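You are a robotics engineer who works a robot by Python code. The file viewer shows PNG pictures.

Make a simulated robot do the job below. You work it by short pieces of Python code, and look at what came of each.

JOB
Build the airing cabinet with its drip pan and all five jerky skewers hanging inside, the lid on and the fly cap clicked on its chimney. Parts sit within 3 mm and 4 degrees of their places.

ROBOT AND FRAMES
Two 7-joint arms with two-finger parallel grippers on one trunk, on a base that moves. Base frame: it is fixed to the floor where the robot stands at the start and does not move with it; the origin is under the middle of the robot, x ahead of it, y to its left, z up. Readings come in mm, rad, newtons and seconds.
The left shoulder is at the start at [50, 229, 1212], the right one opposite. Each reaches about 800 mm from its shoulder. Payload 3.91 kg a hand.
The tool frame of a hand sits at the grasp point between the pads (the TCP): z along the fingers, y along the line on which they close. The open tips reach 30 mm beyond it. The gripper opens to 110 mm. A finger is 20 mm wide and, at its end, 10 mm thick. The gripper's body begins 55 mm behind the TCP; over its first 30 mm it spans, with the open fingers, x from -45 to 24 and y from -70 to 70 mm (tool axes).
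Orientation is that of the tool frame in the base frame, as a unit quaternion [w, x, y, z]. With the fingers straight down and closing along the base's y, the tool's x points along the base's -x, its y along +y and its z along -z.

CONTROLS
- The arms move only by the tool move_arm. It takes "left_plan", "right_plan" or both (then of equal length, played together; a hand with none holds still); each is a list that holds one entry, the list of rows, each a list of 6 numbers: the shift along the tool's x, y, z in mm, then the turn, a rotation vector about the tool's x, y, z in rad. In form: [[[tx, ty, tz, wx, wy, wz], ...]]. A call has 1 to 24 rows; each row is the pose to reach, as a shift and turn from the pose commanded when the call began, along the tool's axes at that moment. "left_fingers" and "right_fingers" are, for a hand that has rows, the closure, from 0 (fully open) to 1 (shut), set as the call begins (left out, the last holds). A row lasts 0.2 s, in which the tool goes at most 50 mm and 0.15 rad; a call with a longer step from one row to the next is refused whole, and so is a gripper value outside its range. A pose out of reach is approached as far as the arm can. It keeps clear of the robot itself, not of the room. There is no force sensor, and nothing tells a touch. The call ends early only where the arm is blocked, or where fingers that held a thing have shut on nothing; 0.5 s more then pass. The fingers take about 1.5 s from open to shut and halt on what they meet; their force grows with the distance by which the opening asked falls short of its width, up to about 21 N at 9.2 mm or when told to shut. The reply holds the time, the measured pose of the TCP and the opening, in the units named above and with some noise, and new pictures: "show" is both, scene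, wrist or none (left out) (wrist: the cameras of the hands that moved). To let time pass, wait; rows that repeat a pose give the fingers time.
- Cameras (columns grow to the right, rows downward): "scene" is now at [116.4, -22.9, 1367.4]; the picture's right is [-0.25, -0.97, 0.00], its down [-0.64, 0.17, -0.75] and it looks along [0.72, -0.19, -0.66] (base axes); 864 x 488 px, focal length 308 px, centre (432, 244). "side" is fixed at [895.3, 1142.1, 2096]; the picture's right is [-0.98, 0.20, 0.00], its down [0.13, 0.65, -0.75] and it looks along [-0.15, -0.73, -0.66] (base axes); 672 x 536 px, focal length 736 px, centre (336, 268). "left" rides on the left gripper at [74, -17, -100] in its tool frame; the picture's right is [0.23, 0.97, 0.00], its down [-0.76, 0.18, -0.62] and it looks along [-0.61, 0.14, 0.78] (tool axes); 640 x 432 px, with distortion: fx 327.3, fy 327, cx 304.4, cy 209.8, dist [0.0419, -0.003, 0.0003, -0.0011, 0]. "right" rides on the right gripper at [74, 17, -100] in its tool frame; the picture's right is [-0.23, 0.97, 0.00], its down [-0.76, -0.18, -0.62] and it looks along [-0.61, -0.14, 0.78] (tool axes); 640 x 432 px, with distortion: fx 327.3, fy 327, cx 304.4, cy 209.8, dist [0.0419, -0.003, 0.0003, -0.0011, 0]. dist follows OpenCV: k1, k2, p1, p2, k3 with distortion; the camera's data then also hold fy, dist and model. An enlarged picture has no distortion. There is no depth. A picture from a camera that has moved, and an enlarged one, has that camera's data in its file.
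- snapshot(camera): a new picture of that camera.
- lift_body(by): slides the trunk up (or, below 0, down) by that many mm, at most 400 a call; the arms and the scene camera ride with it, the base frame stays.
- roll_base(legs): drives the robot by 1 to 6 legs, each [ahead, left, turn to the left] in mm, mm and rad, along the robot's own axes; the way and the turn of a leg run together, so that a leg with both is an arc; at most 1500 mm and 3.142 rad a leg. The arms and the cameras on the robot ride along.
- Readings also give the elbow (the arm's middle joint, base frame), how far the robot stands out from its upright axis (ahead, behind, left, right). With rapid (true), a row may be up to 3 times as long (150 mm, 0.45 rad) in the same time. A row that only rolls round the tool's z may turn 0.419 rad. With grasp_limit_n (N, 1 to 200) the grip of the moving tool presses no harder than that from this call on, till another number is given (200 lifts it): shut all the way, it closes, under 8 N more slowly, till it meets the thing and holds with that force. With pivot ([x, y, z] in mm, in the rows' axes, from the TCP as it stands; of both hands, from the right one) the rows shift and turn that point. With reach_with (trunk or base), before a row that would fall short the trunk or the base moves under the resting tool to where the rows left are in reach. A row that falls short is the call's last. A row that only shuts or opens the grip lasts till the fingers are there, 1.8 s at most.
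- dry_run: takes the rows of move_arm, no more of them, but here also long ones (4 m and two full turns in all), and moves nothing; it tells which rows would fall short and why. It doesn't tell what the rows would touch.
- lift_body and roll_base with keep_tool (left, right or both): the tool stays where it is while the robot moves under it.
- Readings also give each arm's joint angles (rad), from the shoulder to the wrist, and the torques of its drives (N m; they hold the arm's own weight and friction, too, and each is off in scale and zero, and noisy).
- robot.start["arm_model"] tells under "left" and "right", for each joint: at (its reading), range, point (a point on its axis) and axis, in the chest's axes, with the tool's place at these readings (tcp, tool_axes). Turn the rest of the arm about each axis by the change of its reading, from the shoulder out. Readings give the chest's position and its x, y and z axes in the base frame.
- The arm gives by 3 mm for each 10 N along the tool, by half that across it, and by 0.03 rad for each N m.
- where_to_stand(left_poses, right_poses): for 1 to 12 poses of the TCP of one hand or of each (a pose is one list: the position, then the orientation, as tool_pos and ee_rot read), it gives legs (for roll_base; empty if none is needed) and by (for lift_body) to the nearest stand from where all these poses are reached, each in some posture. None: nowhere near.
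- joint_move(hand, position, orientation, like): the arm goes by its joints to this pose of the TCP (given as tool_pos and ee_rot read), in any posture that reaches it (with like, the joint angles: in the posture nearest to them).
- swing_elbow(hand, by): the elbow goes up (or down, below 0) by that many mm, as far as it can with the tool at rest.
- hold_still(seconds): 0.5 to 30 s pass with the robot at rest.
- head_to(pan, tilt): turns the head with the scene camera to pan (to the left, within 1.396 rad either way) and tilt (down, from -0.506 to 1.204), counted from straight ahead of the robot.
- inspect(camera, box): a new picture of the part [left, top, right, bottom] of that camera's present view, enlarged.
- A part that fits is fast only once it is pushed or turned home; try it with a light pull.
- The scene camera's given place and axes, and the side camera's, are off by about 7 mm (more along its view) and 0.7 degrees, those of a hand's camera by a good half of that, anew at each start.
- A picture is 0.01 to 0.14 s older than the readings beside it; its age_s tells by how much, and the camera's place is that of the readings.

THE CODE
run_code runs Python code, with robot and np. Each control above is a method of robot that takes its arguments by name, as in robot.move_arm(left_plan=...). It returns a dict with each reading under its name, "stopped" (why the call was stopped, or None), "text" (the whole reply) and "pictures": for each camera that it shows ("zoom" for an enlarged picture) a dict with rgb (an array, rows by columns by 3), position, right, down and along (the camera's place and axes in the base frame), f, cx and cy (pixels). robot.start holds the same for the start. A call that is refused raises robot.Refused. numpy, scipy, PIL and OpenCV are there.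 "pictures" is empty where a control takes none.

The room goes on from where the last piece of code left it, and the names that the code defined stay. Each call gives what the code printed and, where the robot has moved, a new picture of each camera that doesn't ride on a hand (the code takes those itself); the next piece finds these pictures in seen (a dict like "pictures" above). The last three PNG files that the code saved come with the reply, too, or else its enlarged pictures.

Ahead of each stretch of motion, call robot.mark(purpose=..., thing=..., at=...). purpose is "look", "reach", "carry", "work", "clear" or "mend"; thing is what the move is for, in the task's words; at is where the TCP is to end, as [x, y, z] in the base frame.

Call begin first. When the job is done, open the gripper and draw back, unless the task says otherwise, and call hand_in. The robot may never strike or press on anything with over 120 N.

Request:
begin()

```text
The code runs in /workdir/runs/start0.
t: 0.0
left_tool_pos: [381.7, 168.4, 1244.8]
left_ee_rot: [0.0, 0.0, 1.0, 0.0]
left_finger_gap: 110.0
left_joint angles: [2.354, 0.726, -1.813, 1.831, -0.942, 1.71, -2.065]
left_joint torques: [9.7, -2.65, 4.4, -2.86, 0.3, -0.14, 0.0]
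left_elbow: [229.2, 420.7, 1379.2]
right_tool_pos: [391.1, -231.2, 1165.8]
right_ee_rot: [0.0, 0.0, 1.0, 0.0]
right_finger_gap: 110.1
right_joint angles: [-0.41, 2.471, 0.569, 1.974, -0.819, 1.257, -2.414]
right_joint torques: [6.66, 2.72, 3.37, -3.99, -0.07, 0.08, -0.01]
right_elbow: [164.0, -412.9, 1434.7]
trunk travel left (down, up): [-432.0, 71.0]
robot x, y, heading: [-0.8, 0.2, -0.004]
stands out: [439.0, 295.0, 486.0, 486.0]
chest position: [1.0, 0.5, 1213.5]
chest axes: [[1.0, 0.0, 0.0], [0.0, 1.0, 0.0], [0.0, 0.0, 1.0]]
head pan, tilt: [-0.258, 0.724]
at 0 s; pictures: scene, side
```

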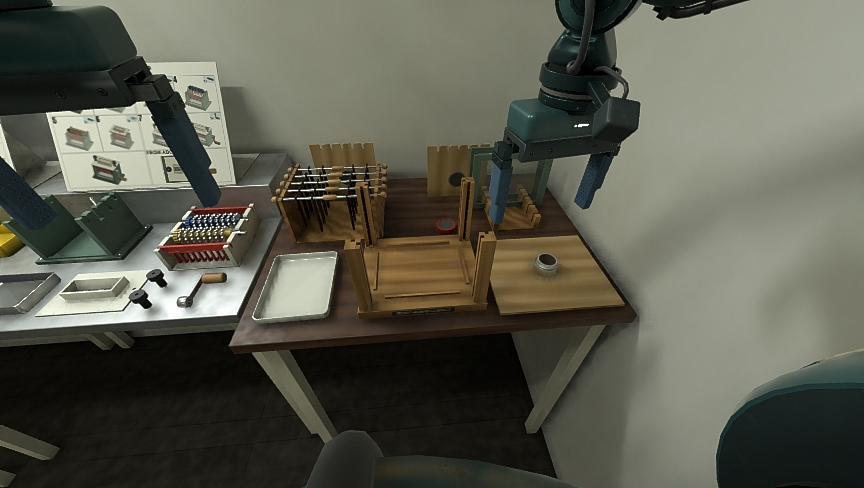

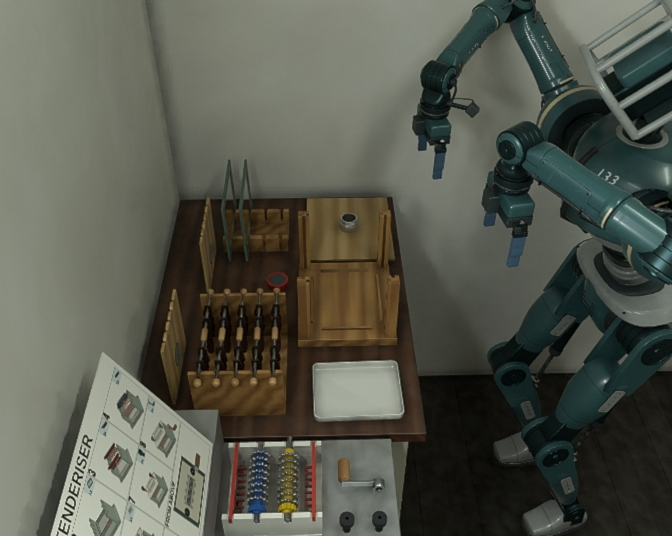

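```python
from PIL import Image
import json
print(robot.start.keys())
for k,v in robot.start['pictures'].items():
    print(k,{a:(b if a!='rgb' else b.shape) for a,b in v.items()})
print(robot.start['arm_model'])
def save(p,n):
    Image.fromarray(p['rgb']).save(n)
def insp(cam,box,n):
    r=robot.inspect(camera=cam,box=box)
    p=r['pictures']['zoom']; save(p,n); return p
z1=insp('scene',[240,130,640,350],'a.png')
z2=insp('side',[140,140,430,440],'b.png')
print({a:(b if a!='rgb' else b.shape) for a,b in z1.items()})
print({a:(b if a!='rgb' else b.shape) for a,b in z2.items()})
```

```text
dict_keys(['stopped', 'text', 't', 'left_tool_pos', 'left_ee_rot', 'left_finger_gap', 'left_joint angles', 'left_joint torques', 'left_elbow', 'right_tool_pos', 'right_ee_rot', 'right_finger_gap', 'right_joint angles', 'right_joint torques', 'right_elbow', 'trunk travel left (down, up)', 'robot x, y, heading', 'stands out', 'chest position', 'chest axes', 'head pan, tilt', 'pictures', 'arm_model'])
scene {'position': array([ 116.4,  -22.9, 1367.4]), 'right': array([-0.2549, -0.967 ,  0.    ]), 'down': array([-0.6411,  0.169 , -0.7486]), 'along': array([ 0.7239, -0.1908, -0.663 ]), 'f': 308.5, 'cx': 432.0, 'cy': 244.0, 'age_s': 0.095, 'rgb': (488, 864, 3)}
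right {'position': array([ 318.1, -214.1, 1265.6]), 'right': array([ 2.270e-01,  9.738e-01, -4.000e-04]), 'down': array([ 0.7613, -0.1772,  0.6237]), 'along': array([ 0.6073, -0.1419, -0.7817]), 'f': 327.3, 'cx': 304.4, 'cy': 209.8, 'fy': 327.0, 'dist': array([ 0.0419, -0.003 ,  0.0003, -0.0011,  0.    ]), 'model': 'radial', 'age_s': 0.095, 'rgb': (432, 640, 3)}
left {'position': array([ 308.2,  149.2, 1345.7]), 'right': array([-0.2277,  0.9738, -0.    ]), 'down': array([0.7611, 0.178 , 0.6238]), 'along': array([ 0.6073,  0.142 , -0.7816]), 'f': 327.3, 'cx': 304.4, 'cy': 209.8, 'fy': 327.0, 'dist': array([ 0.0419, -0.003 ,  0.0003, -0.0011,  0.    ]), 'model': 'radial', 'age_s': 0.116, 'rgb': (432, 640, 3)}
side {'position': array([ 895.3, 1142.1, 2096. ]), 'right': array([-0.9804,  0.1971,  0.    ]), 'down': array([ 0.1307,  0.65  , -0.7486]), 'along': array([-0.1476, -0.7339, -0.663 ]), 'f': 736.3, 'cx': 336.0, 'cy': 268.0, 'age_s': 0.111, 'rgb': (536, 672, 3)}
{'left': {'at': [2.35358, 0.72571, -1.8141, 1.82998, -0.94195, 1.7099, -2.06455], 'range': [[-1.15192, 2.96706], [-0.40143, 2.56563], [-2.56563, 2.56563], [0.03491, 2.51327], [-2.86234, 2.86234], [-2.00713, 2.00713], [-3.00197, 3.00197]], 'point': [[50.0, 164.6, 0.0], [50.0, 229.0, 0.0], [99.3, 290.7, 49.1], [226.9, 420.2, 169.2], [285.5, 345.6, 194.2], [381.3, 167.8, 222.5], [381.3, 167.8, 167.5]], 'axis': [[0.0, -1.0, 0.0], [-0.7053, 0.0, 0.709], [-0.5303, -0.6637, -0.5275], [0.5712, 0.1802, -0.8008], [-0.4697, 0.8718, -0.1388], [0.8804, 0.4743, 0.0001], [-0.0001, 0.0001, 1.0]], 'slides': [False, False, False, False, False, False, False], 'tcp': [381.3, 167.8, 32.5], 'tool_axes': [[-1.0, -0.0004, -0.0001], [-0.0004, 1.0, -0.0001], [0.0001, -0.0001, -1.0]]}, 'right': {'at': [-0.40998, 2.47069, 0.56898, 1.97449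, -0.81926, 1.25716, -2.41449], 'range': [[-1.15192, 2.96706], [-0.40143, 2.56563], [-2.56563, 2.56563], [0.03491, 2.51327], [-2.86234, 2.86234], [-2.00713, 2.00713], [-3.00197, 3.00197]], 'point': [[50.0, -164.6, 0.0], [50.0, -229.0, 0.0], [79.0, -286.8, 66.8], [164.9, -413.3, 222.1], [246.0, -360.7, 205.5], [390.9, -231.7, 142.6], [390.9, -231.7, 87.6]], 'axis': [[0.0, -1.0, 0.0], [-0.9172, 0.0, 0.3985], [0.3121, -0.6217, 0.7184], [-0.2854, 0.6598, 0.6951], [0.7107, 0.6323, -0.3084], [-0.6647, 0.7471, 0.0001], [0.0, 0.0001, -1.0]], 'slides': [False, False, False, False, False, False, False], 'tcp': [391.0, -231.7, -47.4], 'tool_axes': [[-1.0, 0.0, 0.0], [0.0, 1.0, 0.0001], [0.0, 0.0001, -1.0]]}}
{'position': array([ 116.4,  -22.9, 1367.4]), 'right': array([-0.2549, -0.967 ,  0.    ]), 'down': array([-0.6411,  0.169 , -0.7486]), 'along': array([ 0.7239, -0.1908, -0.663 ]), 'f': 666.3, 'cx': 414.7, 'cy': 252.6, 'age_s': 0.095, 'rgb': (488, 864, 3)}
{'position': array([ 895.3, 1142.1, 2096. ]), 'right': array([-0.9804,  0.1971,  0.    ]), 'down': array([ 0.1307,  0.65  , -0.7486]), 'along': array([-0.1476, -0.7339, -0.663 ]), 'f': 1315.6, 'cx': 427.1, 'cy': 228.7, 'age_s': 0.111, 'rgb': (536, 672, 3)}
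at 0 s; pictures: a.png, b.png
```

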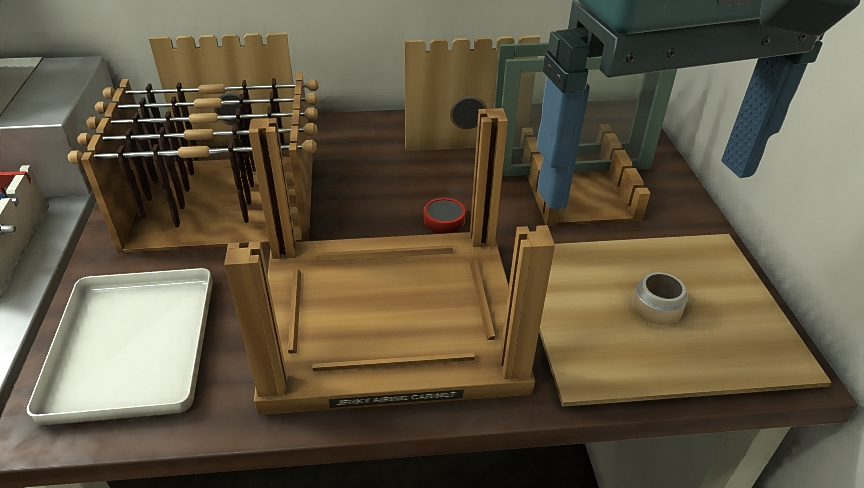

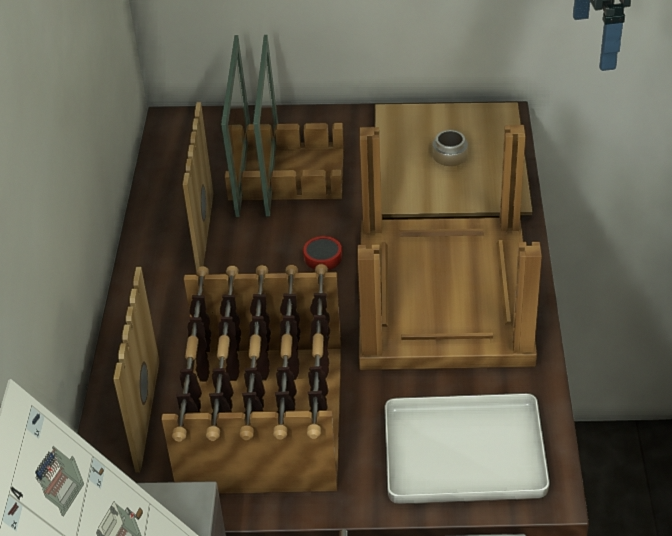

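```python
z1=insp('scene',[335,170,505,325],'a.png')
z2=insp('scene',[415,135,565,240],'b.png')
z3=insp('scene',[265,135,405,250],'c.png')
```

```text
at 0 s; pictures: a.png, b.png, c.png
```

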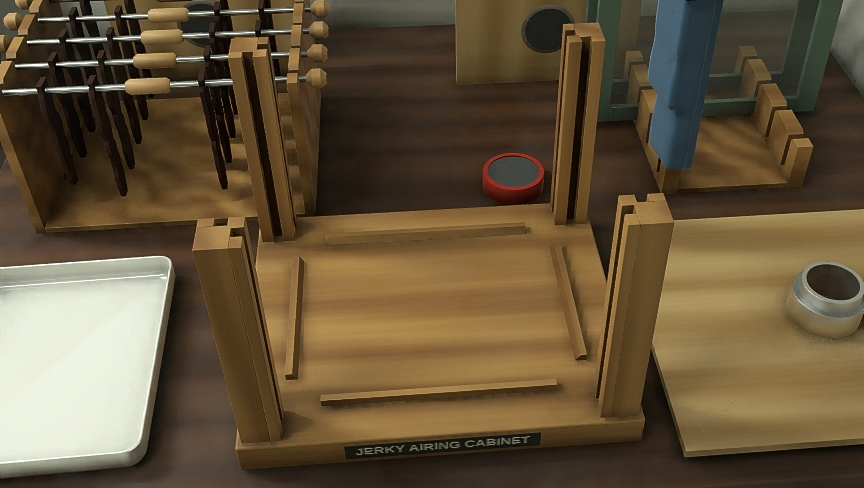

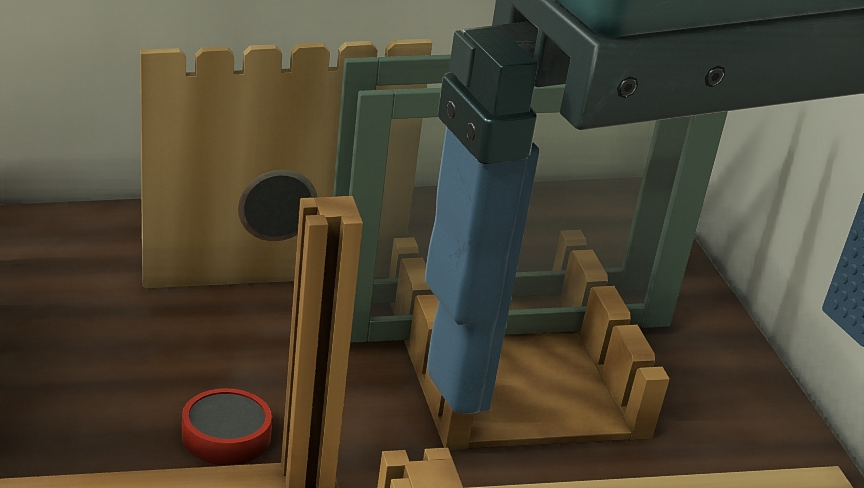

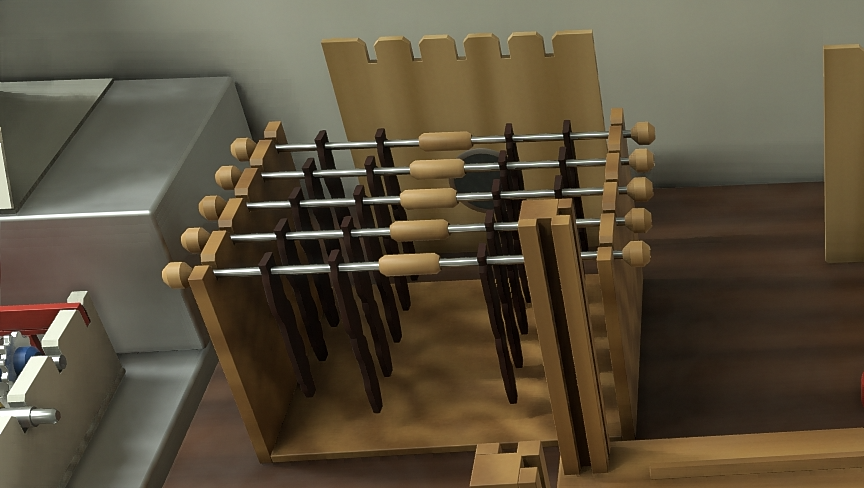

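```python
s1=insp('side',[285,190,415,360],'a.png')
s2=insp('side',[185,150,305,300],'b.png')
s3=insp('side',[150,280,300,425],'c.png')
```

```text
at 0 s; pictures: a.png, b.png, c.png
```

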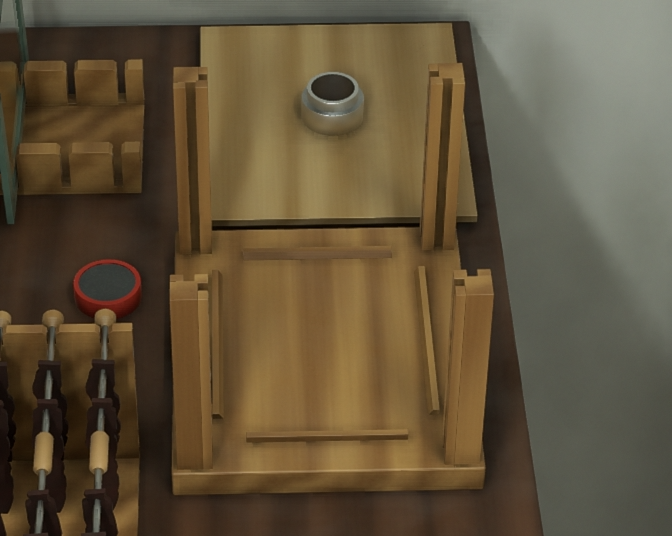

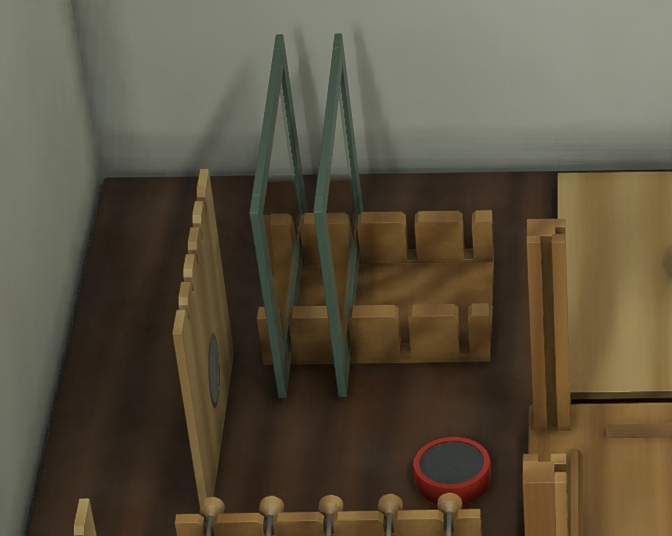

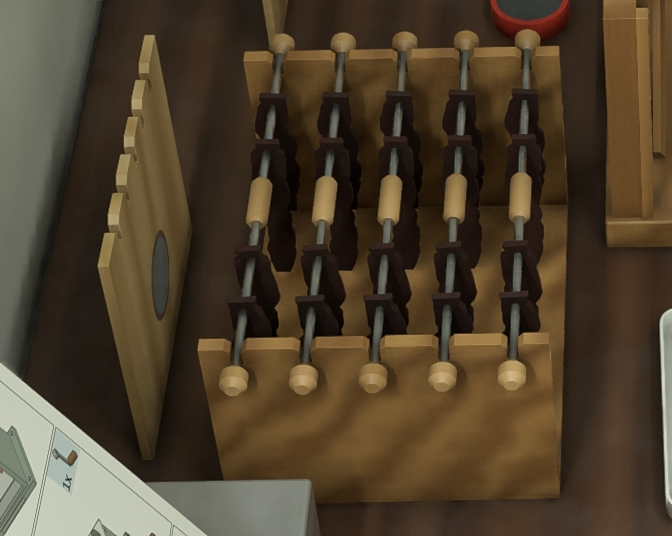

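```python
save(robot.start['pictures']['left'],'a.png');save(robot.start['pictures']['right'],'b.png')
z=insp('scene',[40,55,240,200],'c.png')
```

```text
at 0 s; pictures: a.png, b.png, c.png
```

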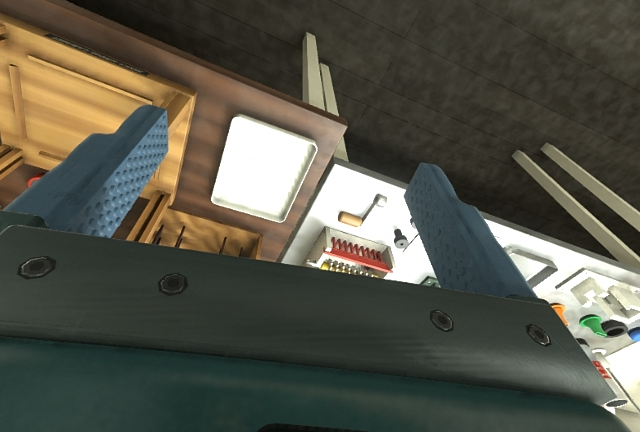

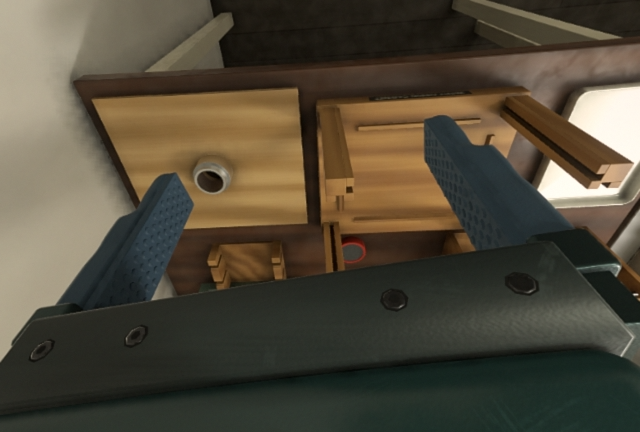

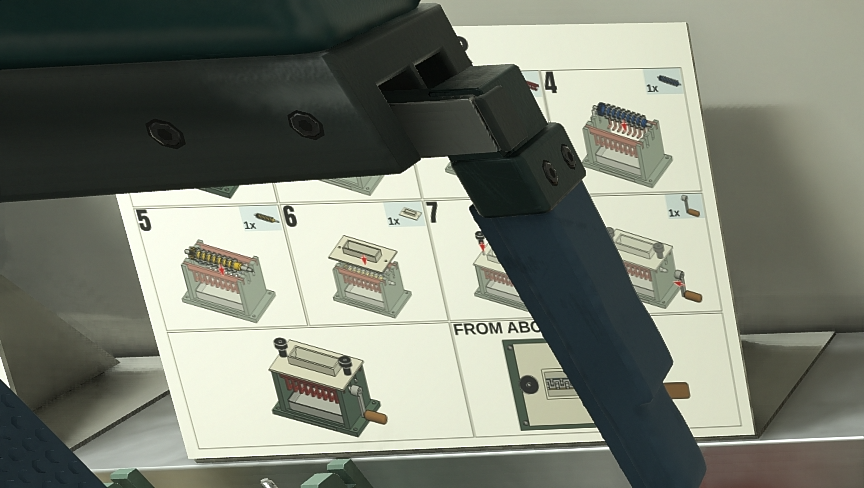

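```python
import cv2, pickle
from scipy.spatial.transform import Rotation as Rot
from scipy.optimize import least_squares
np.set_printoptions(precision=2,suppress=True,linewidth=160)
def camR(p): 
    R=np.array([p['right'],p['down'],p['along']],float).T
    u,s,vt=np.linalg.svd(R); return u@vt
def ray(p,u,v):
    if 'dist' in p and p['dist'] is not None:
        K=np.array([[p['f'],0,p['cx']],[0,p.get('fy',p['f']),p['cy']],[0,0,1]])
        x,y=cv2.undistortPoints(np.array([[[u,v]]],float),K,np.array(p['dist'],float))[0,0]
    else:
        x,y=(u-p['cx'])/p['f'],(v-p['cy'])/p['f']
    d=camR(p)@np.array([x,y,1.]); return np.array(p['position'],float),d/np.linalg.norm(d)
def tri(*obs):
    A=np.zeros((3,3));b=np.zeros(3);rs=[ray(*o) for o in obs]
    for o,d in rs:
        M=np.eye(3)-np.outer(d,d);A+=M;b+=M@o
    X=np.linalg.solve(A,b)
    return X,[round(float(np.linalg.norm(np.cross(X-o,d))),1) for o,d in rs]
def onz(p,u,v,z):
    o,d=ray(p,u,v); return o+d*(z-o[2])/d[2]
print('post FL top outer',tri((z1,193,250),(s1,493,293)))
print('post FR top outer',tri((z1,674,221),(s1,462,63)))
print('post BL top outer',tri((z1,231,39),(s1,169,299)))
print('post BR top outer',tri((z1,598,23),(s1,174,67)))
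print('base FL bottom',tri((z1,241,469),(s1,483,488)))
print('base FL top',tri((z1,235,449),(s1,485,466)))
print('cap top',tri((z1,513,170),(s1,107,277)))
print('chimney top',tri((z1,833,281),(s1,333,86)))
print('lid FL top',tri((z1,686,452),(s1,477,216)))
print('panelR top left',tri((z2,141,52),(s2,183,335)))
print('panelR top right',tri((z2,431,41),(s2,209,170)))
print('panelL top left',tri((z3,321,42),(s3,110,265)))
print('panelL top right',tri((z3,593,32),(s3,155,35)))
print('screen1 top left',tri((z2,357,93),(s2,326,212)))
print('screen2 top left',tri((z2,344,61),(s2,262,212)))
print('screen1 bot left',tri((z2,352,342),(s2,348,396)))
print('skew1 mid',tri((z3,410,264),(s3,520,197)))
print('skew5 mid',tri((z3,445,141),(s3,259,200)))
print('skew1 L',tri((z3,177,275),(s3,512,375)))
print('skew1 R',tri((z3,637,252),(s3,527,40)))
```

```text
post FL top outer (array([ 528.19,   21.92, 1014.45]), [1.6, 1.6])
post FR top outer (array([ 483.76, -237.76, 1013.84]), [0.6, 0.6])
post BL top outer (array([ 747.42,  -15.04, 1014.77]), [1.9, 1.9])
post BR top outer (array([ 702.47, -274.62, 1014.27]), [1.4, 1.4])
base FL bottom (array([524.82,  26.16, 820.87]), [2.3, 2.3])
base FL top (array([524.37,  26.25, 844.24]), [2.6, 2.6])
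cap top (array([ 767.94, -236.17,  839.75]), [3.3, 3.3])
chimney top (array([ 545.34, -414.53,  866.11]), [1.7, 1.7])
lid FL top (array([ 454.66, -261.71,  831.42]), [1.9, 1.9])
panelR top left (array([ 940.72, -226.78,  990.93]), [0.5, 0.5])
panelR top right (array([ 910.91, -406.92,  991.02]), [1.0, 1.0])
panelL top left (array([1036.99,  101.77,  991.64]), [1.6, 1.6])
panelL top right (array([1006.61,  -79.  ,  991.04]), [1.1, 1.1])
screen1 top left (array([ 835.12, -328.25, 1000.72]), [1.0, 1.0])
screen2 top left (array([ 878.34, -336.5 , 1000.53]), [1.4, 1.4])
screen1 bot left (array([ 833.2 , -339.71,  824.98]), [0.9, 0.9])
skew1 mid (array([808.87,  55.15, 948.88]), [1.9, 1.9])
skew5 mid (array([956.51,  29.76, 949.85]), [2.6, 2.6])
skew1 L (array([830.96, 185.22, 948.94]), [1.9, 1.9])
skew1 R (array([786.93, -74.57, 949.44]), [1.8, 1.8])
at 0 s; pictures: none, as the robot has not moved
```

```python
def zoomat(cam,u,v,w=None,n=None):
    W,H={'scene':(864,488),'side':(672,536),'left':(640,432),'right':(640,432)}[cam]
    if w is None: w=W/6
    h=w*H/W
    box=[int(round(u-w/2)),int(round(v-h/2)),int(round(u+w/2)),int(round(v+h/2))]
    box=[max(0,box[0]),max(0,box[1]),min(W,box[2]),min(H,box[3])]
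    p=robot.inspect(camera=cam,box=box)['pictures']['zoom']
    if n: save(p,n)
    return p
q1=zoomat('right',340,185,80,'a.png')
q2=zoomat('right',600,170,80,'b.png')
q3=zoomat('scene',478,210,130,'c.png')
for q in (q1,q2,q3): print({a:(b if a!='rgb' else b.shape) for a,b in q.items()})
```

```text
{'position': array([ 318.1, -214.1, 1265.6]), 'right': array([ 0.23,  0.97, -0.  ]), 'down': array([ 0.76, -0.18,  0.62]), 'along': array([ 0.61, -0.14, -0.78]), 'f': 2621.2, 'cx': 35.3, 'cy': 416.1, 'age_s': 0.095, 'rgb': (435, 640, 3)}
{'position': array([ 318.1, -214.1, 1265.6]), 'right': array([ 0.23,  0.97, -0.  ]), 'down': array([ 0.76, -0.18,  0.62]), 'along': array([ 0.61, -0.14, -0.78]), 'f': 2690.1, 'cx': -2040.1, 'cy': 537.2, 'age_s': 0.095, 'rgb': (435, 640, 3)}
{'position': array([ 116.4,  -22.9, 1367.4]), 'right': array([-0.25, -0.97,  0.  ]), 'down': array([-0.64,  0.17, -0.75]), 'along': array([ 0.72, -0.19, -0.66]), 'f': 2034.3, 'cx': 128.6, 'cy': 468.2, 'age_s': 0.095, 'rgb': (488, 864, 3)}
at 0 s; pictures: a.png, b.png, c.png
```

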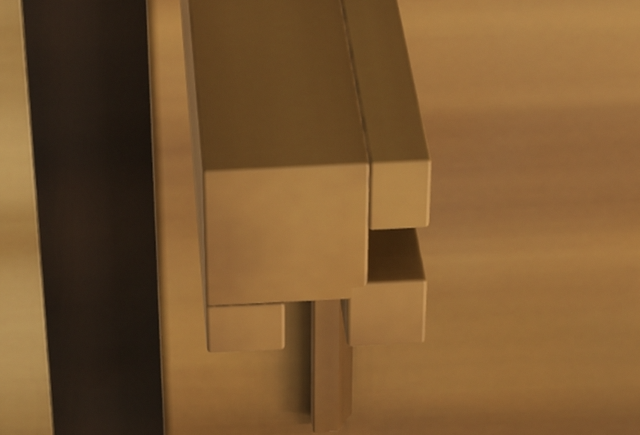

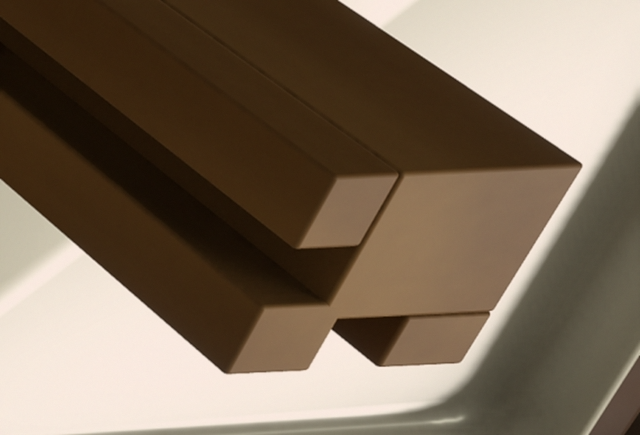

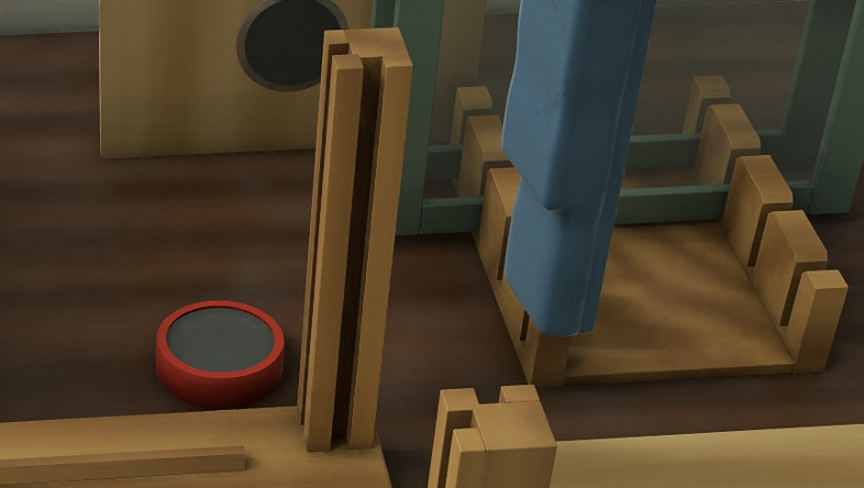

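```python
TH=np.radians(-9.7); C0=np.array([615.5,-126.4,0.])
def Rz(a): return Rot.from_euler('z',a).as_matrix()
def toT(X): return (np.array(X)-C0)@Rz(TH)
def fromT(x): return np.array(x)@Rz(TH).T+C0
for uv in [(205,170),(369,163),(431,161),(429,227),(369,229),(367,283),(427,281),(425,342),(351,346),(350,299),(284,303),(283,349),(207,351)]:
    print(uv,toT(onz(q1,*uv,1014)))
print()
for uv in [(582,166),(401,173),(337,177),(298,249),(359,246),(328,303),(264,306),(225,374),(306,371),(337,319),(407,317),(380,366),(459,363),(491,311)]:
    print(uv,toT(onz(q2,*uv,1014)))
for n,a in [('pR tl',[940.72,-226.78,991]),('pR tr',[910.91,-406.92,991]),('pL tl',[1036.99,101.77,991]),('pL tr',[1006.61,-79,991]),('s1',[835.12,-328.25,1000]),('s2',[878.34,-336.5,1000]),('cap',[767.94,-236.17,840]),('chim',[545.34,-414.53,866]),('sk1',[808.87,55.15,949]),('sk5',[956.51,29.76,949]),('robot',[0,0,0])]: print(n,toT(a))
```

```text
(205, 170) [-112.74 -127.14 1014.  ]
(369, 163) [-112.58 -108.46 1014.  ]
(431, 161) [-112.43 -101.41 1014.  ]
(429, 227) [-103.31 -101.33 1014.  ]
(369, 229) [-103.45 -108.28 1014.  ]
(367, 283) [ -95.72 -108.37 1014.  ]
(427, 281) [ -95.6  -101.31 1014.  ]
(425, 342) [ -86.58 -101.25 1014.  ]
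(351, 346) [ -86.5  -110.11 1014.  ]
(350, 299) [ -93.51 -110.33 1014.  ]
(284, 303) [ -93.38 -118.14 1014.  ]
(283, 349) [ -86.53 -118.27 1014.  ]
(207, 351) [ -86.77 -127.4  1014.  ]

(582, 166) [-112.29  136.41 1014.  ]
(401, 173) [-112.55  117.39 1014.  ]
(337, 177) [-112.45  110.74 1014.  ]
(298, 249) [-103.25  110.95 1014.  ]
(359, 246) [-103.25  117.46 1014.  ]
(328, 303) [ -95.72  117.72 1014.  ]
(264, 306) [ -95.73  110.77 1014.  ]
(225, 374) [ -86.43  110.73 1014.  ]
(306, 371) [ -86.31  119.74 1014.  ]
(337, 319) [ -93.44  119.78 1014.  ]
(407, 317) [ -93.25  127.49 1014.  ]
(380, 366) [ -86.52  127.81 1014.  ]
(459, 363) [ -86.42  136.57 1014.  ]
(491, 311) [ -93.53  136.47 1014.  ]
pR tl [337.48 -44.15 991.  ]
pR tr [ 338.45 -226.74  991.  ]
pL tl [377.02 295.92 991.  ]
pL tr [377.53 112.62 991.  ]
s1 [ 250.49 -161.96 1000.  ]
s2 [ 294.48 -162.81 1000.  ]
cap [168.76 -82.52 840.  ]
chim [ -20.61 -295.83  866.  ]
sk1 [160.02 211.54 949.  ]
sk5 [309.82 211.38 949.  ]
robot [-628.     20.89    0.  ]
at 0 s; pictures: none, as the robot has not moved
```

```python
S0=robot.start['pictures']['scene'];D0=robot.start['pictures']['side'];R0=robot.start['pictures']['right'];L0=robot.start['pictures']['left']
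print('wall R floor',toT(onz(S0,516,345,0)),toT(onz(S0,555,468,0)),toT(onz(D0,425,376,0)),toT(onz(D0,660,372,0)))
print('table FL',toT(onz(S0,229,346,820)),toT(onz(D0,426,434,820)))
print('table FR',toT(onz(S0,637,315,820)),toT(onz(D0,391,197,820)))
print('table BR',toT(onz(D0,181,200,820)))
print('bench corner',toT(onz(D0,391,440,850)),toT(onz(S0,241,316,850)))
X,e=tri((S0,287,153),(D0,160,410));print('bench back',toT(X),e)
X,e=tri((S0,270,185),(D0,218,410));print('bench step',toT(X),e)
X,e=tri((S0,216,62),(D0,104,353));print('sheet top right',toT(X),e)
def quat(R):
    q=Rot.from_matrix(R).as_quat(); return [q[3],q[0],q[1],q[2]]
def Rq(q): return Rot.from_quat([q[1],q[2],q[3],q[0]]).as_matrix()
RD=np.diag([-1.,1,-1])
def down(a): return Rz(TH+np.radians(a))@RD   # a: yaw in table frame; 0: closing along v, camera toward robot
def pose(x,R): return list(map(float,fromT(x)))+list(map(float,quat(R)))
for h in ('left','right'):
  for nm,x in (('pL',[380,204,975]),('pR',[341,-135,975])):
    for a in (90,-90):
        try:
            r=robot.where_to_stand(**{h+'_poses':[pose(x,down(a))]})
            print(h,nm,a,r['text'])
        except Exception as ex: print(ex)
z=insp('side',[400,0,672,536],'a.png')
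```

```text
wall R floor [ 251.67 -461.15    0.  ] [-247.66 -458.89    0.  ] [-317.09 -458.77    0.  ] [-1189.22  -452.55     0.  ]
table FL [-157.43  383.88  820.  ] [-152.14  384.27  820.  ]
table FR [-158.79 -450.34  820.  ] [-150.3  -451.88  820.  ]
table BR [ 463.5  -454.93  820.  ]
bench corner [-74.69 418.2  850.  ] [-110.27  366.43  850.  ]
bench back [388.85 384.85 947.34] [18.6, 18.6]
bench step [267.09 394.22 928.49] [0.7, 0.7]
sheet top right [ 416.82  479.71 1196.08] [0.1, 0.1]
left pL 90 legs: [[225.0, -75.0, 0.0], [0.0, 0.0, -1.047]]
by: 0.0
left pL -90 legs: [[225.0, -75.0, 0.0], [0.0, 0.0, -1.047]]
by: 0.0
left pR 90 legs: [[225.0, -150.0, 0.0], [0.0, 0.0, -1.571]]
by: 0.0
left pR -90 legs: [[225.0, -150.0, 0.0], [0.0, 0.0, -1.571]]
by: 0.0
right pL 90 legs: [[225.0, 75.0, 0.0], [0.0, 0.0, 1.047]]
by: 0.0
right pL -90 legs: [[225.0, 75.0, 0.0], [0.0, 0.0, 1.047]]
by: 0.0
right pR 90 legs: [[225.0, -150.0, 0.0], [0.0, 0.0, 1.047]]
by: 0.0
right pR -90 legs: [[225.0, -150.0, 0.0], [0.0, 0.0, 1.047]]
by: 0.0
at 0 s; pictures: scene, side, a.png
```

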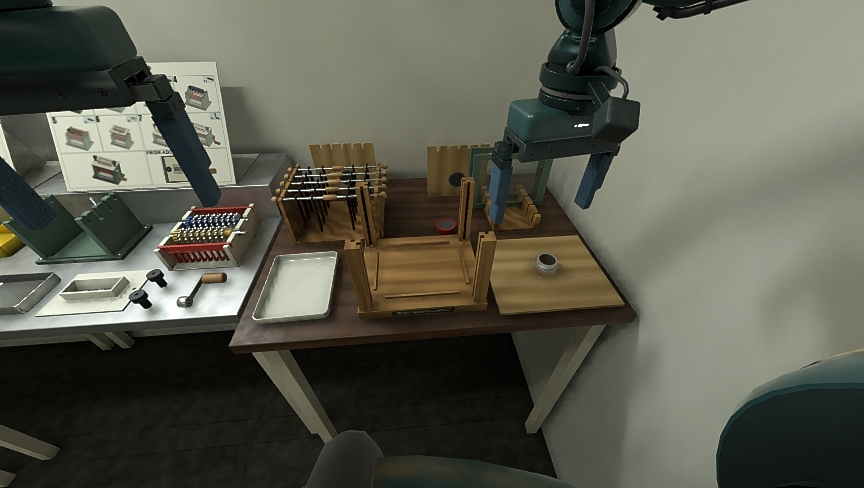

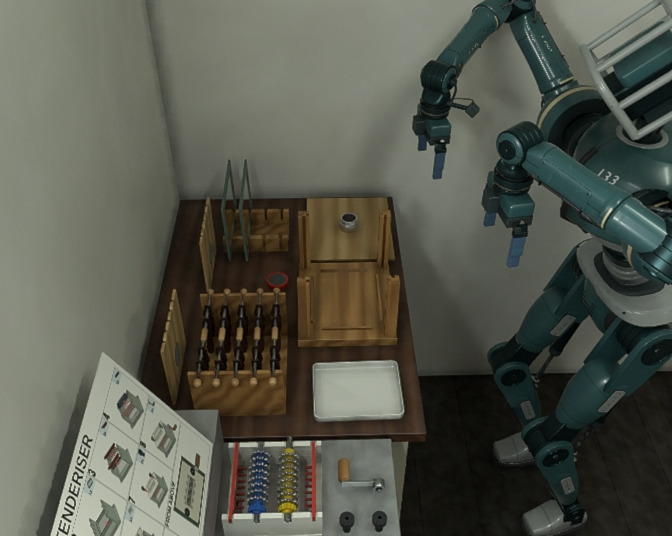

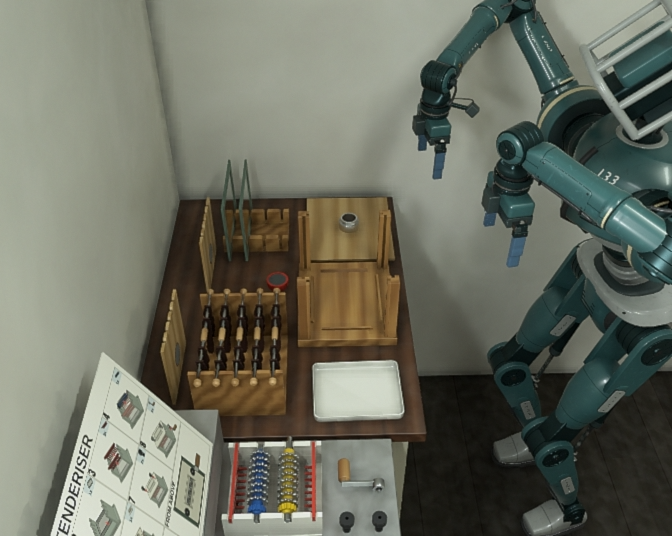

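```python
def ony(p,u,v,y):
    o,d=ray(p,u,v); return o+d*(y-o[1])/d[1]
print('feet',onz(D0,527,525,20),onz(D0,497,455,20))
for nm,uv,y in [('Lknee',(548,440),160),('Lknee front',(535,432),115),('Rknee front',(489,352),-115),('Lthigh top',(610,335),115),('Rthigh top',(560,262),-115),('pelvis front',(572,255),0),('pelvis left',(650,318),170),('chest front',(562,170),0),('Lhip',(660,350),190)]:
    print(nm,ony(D0,*uv,y))
z=insp('side',[470,200,672,536],'a.png')
AM=robot.start['arm_model']
def fk(h,q):
    m=AM[h];T=np.eye(4);pts=[]
    for i in range(7):
        a=np.array(m['axis'][i]);a=a/np.linalg.norm(a);p=np.array(m['point'][i])
        pts.append(T[:3,:3]@p+T[:3,3])
        R=Rot.from_rotvec(a*(q[i]-m['at'][i])).as_matrix();A=np.eye(4);A[:3,:3]=R;A[:3,3]=p-R@p
        T=T@A
    return T[:3,:3]@np.array(m['tcp'])+T[:3,3],T[:3,:3]@np.array(m['tool_axes']).T,pts
for e in (0.035,0.3,0.5,0.7,0.9,2.2,2.4,2.513):
    q=np.zeros(7);q[3]=e;p,R,pts=fk('right',q);print(e,np.linalg.norm(pts[5]-pts[1]))
print(fk('right',np.zeros(7)));print(fk('left',np.zeros(7)))
r=robot.dry_run(right_plan=[[[-100,50,50,0,0,0],[-200,100,100,0,0,0.5]]]);print(r)
```

```text
feet [ 95.11 118.14  20.  ] [  95.32 -137.2    20.  ]
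Lknee [148.75 160.   529.54]
Lknee front [160.36 115.   505.59]
Rknee front [ 211.93 -115.    575.58]
Lthigh top [ 40.52 115.   847.37]
Rthigh top [  68.22 -115.    880.23]
pelvis front [ 118.32    0.   1008.17]
pelvis left [  1.72 170.   950.36]
chest front [ 195.11    0.   1249.3 ]
Lhip [-39.64 190.   859.66]
0.035 610.5615998536864
0.3 609.0873445256404
0.5 600.8979379683869
0.7 586.7062877324831
0.9 566.65432163625
2.2 312.46356711209455
2.4 258.48746034748945
2.513 226.82240532363843
(array([  50.2 , -229.  , -799.95]), array([[-1., -0.,  0.],
       [-0.,  1.,  0.],
       [-0.,  0., -1.]]), [array([  50. , -164.6,    0. ]), array([  50., -229.,    0.]), array([  49.99, -229.  ,  -92.97]), array([  70.04, -228.95, -309.99]), array([  50.04, -228.96, -406.01]), array([  50.07, -229.  , -609.95]), array([  50.08, -229.  , -664.95])])
(array([  50.  ,  229.03, -799.94]), array([[-1., -0.,  0.],
       [-0.,  1.,  0.],
       [-0.,  0., -1.]]), [array([ 50. , 164.6,   0. ]), array([ 50., 229.,   0.]), array([ 50.04, 228.98, -93.  ]), array([  70.02,  228.96, -309.97]), array([  49.99,  228.97, -406.  ]), array([  50.  ,  228.98, -609.94]), array([  50.01,  228.99, -664.94])])
{'stopped': None, 'text': 'right hand would fall short: row 2 (row 2: joint 1, 2 at its end (1 is at the shoulder); short by 96.0 mm and 0.384 rad; another posture of the arm reaches the last pose; with reach_with the robot looks for a place from which the rows are in reach)', 'right hand would fall short': 'row 2 (row 2: joint 1, 2 at its end (1 is at the shoulder); short by 96.0 mm and 0.384 rad; another posture of the arm reaches the last pose; with reach_with the robot looks for a place from which the rows are in reach)', 'pictures': {}}
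at 0 s; pictures: scene, side, a.png
```

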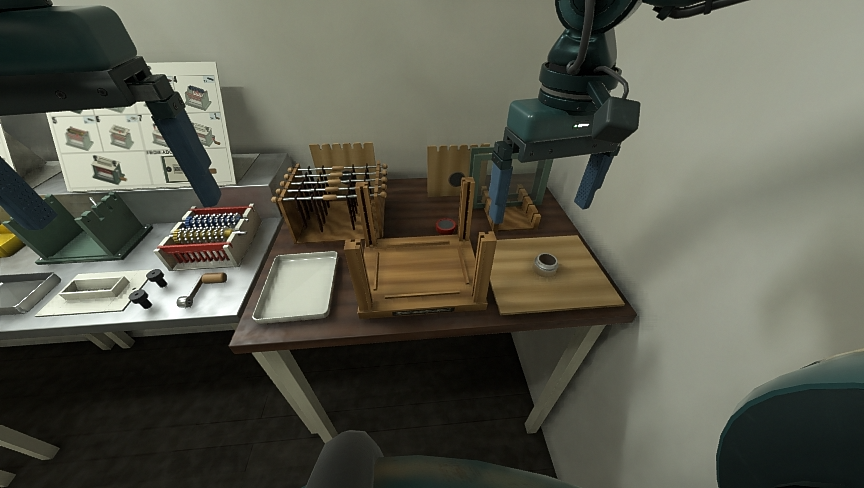

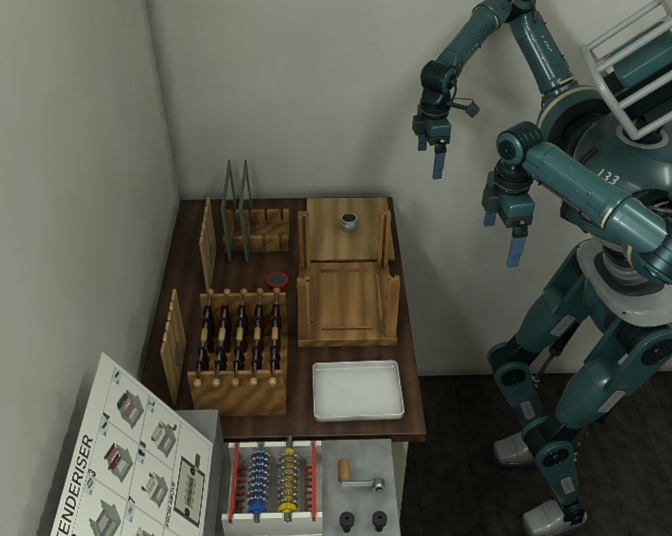

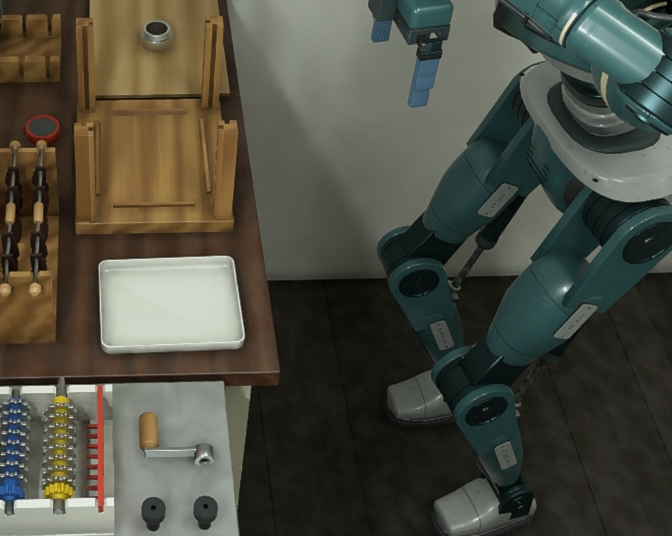

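```python
def proj(p,X):
    X=np.atleast_2d(X);c=(X-np.array(p['position']))@camR(p)
    x=c[:,0]/c[:,2];y=c[:,1]/c[:,2]
    if p.get('dist') is not None:
        k1,k2,p1,p2,k3=p['dist'];r2=x*x+y*y;k=1+k1*r2+k2*r2*r2+k3*r2**3
        x,y=x*k+2*p1*x*y+p2*(r2+2*x*x),y*k+p1*(r2+2*y*y)+2*p2*x*y
    return np.c_[x*p['f']+p['cx'],y*p.get('fy',p['f'])+p['cy']]
def boxsegs(lo,hi,R=np.eye(3),t=np.zeros(3)):
    c=np.array([[x,y,z] for x in (lo[0],hi[0]) for y in (lo[1],hi[1]) for z in (lo[2],hi[2])],float)@R.T+t
    return [(c[i],c[j]) for i in range(8) for j in range(i+1,8) if bin(i^j).count('1')==1]
def draw(p,segs,col=(0,255,0),img=None):
    im=(p['rgb'] if img is None else img).copy()
    for a,b in segs:
        P=a+(b-a)*np.linspace(0,1,12)[:,None]
        if (((P-p['position'])@camR(p))[:,2]<5).any(): continue
        uv=proj(p,P)
        if np.abs(uv).max()>2e4: continue
        cv2.polylines(im,[np.round(uv*16).astype(np.int32)],False,col,1,cv2.LINE_AA,4)
    return im
def fingersegs(pos,R,gap):
    s=[]
    for sg in (1,-1): s+=boxsegs([-10,sg*gap/2,-30],[10,sg*(gap/2+10),30],R,np.array(pos))
    return s
st=robot.start
ims=[]
for h in ('left','right'):
    fs=fingersegs(st[h+'_tool_pos'],Rq(st[h+'_ee_rot']),110)
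    row=[]
    for uv in ({'left':[(140,140),(440,190)],'right':[(165,205),(455,150)]}[h]):
        p=zoomat(h,*uv,160);row.append(draw(p,fs)[:430])
    ims.append(np.hstack(row))
Image.fromarray(np.vstack(ims)).save('a.png')
fs=fingersegs(st['right_tool_pos'],RD,110)+boxsegs([-45,-70,-85],[24,70,-55],RD,np.array(st['right_tool_pos']))+boxsegs([64,7,-110],[84,27,-90],RD,np.array(st['right_tool_pos']))
p=zoomat('side',445,130,150);Image.fromarray(draw(p,fs)).save('b.png')
p=zoomat('scene',565,150,260);Image.fromarray(draw(p,fs)).save('c.png')
```

```text
at 0 s; pictures: a.png, b.png, c.png
```

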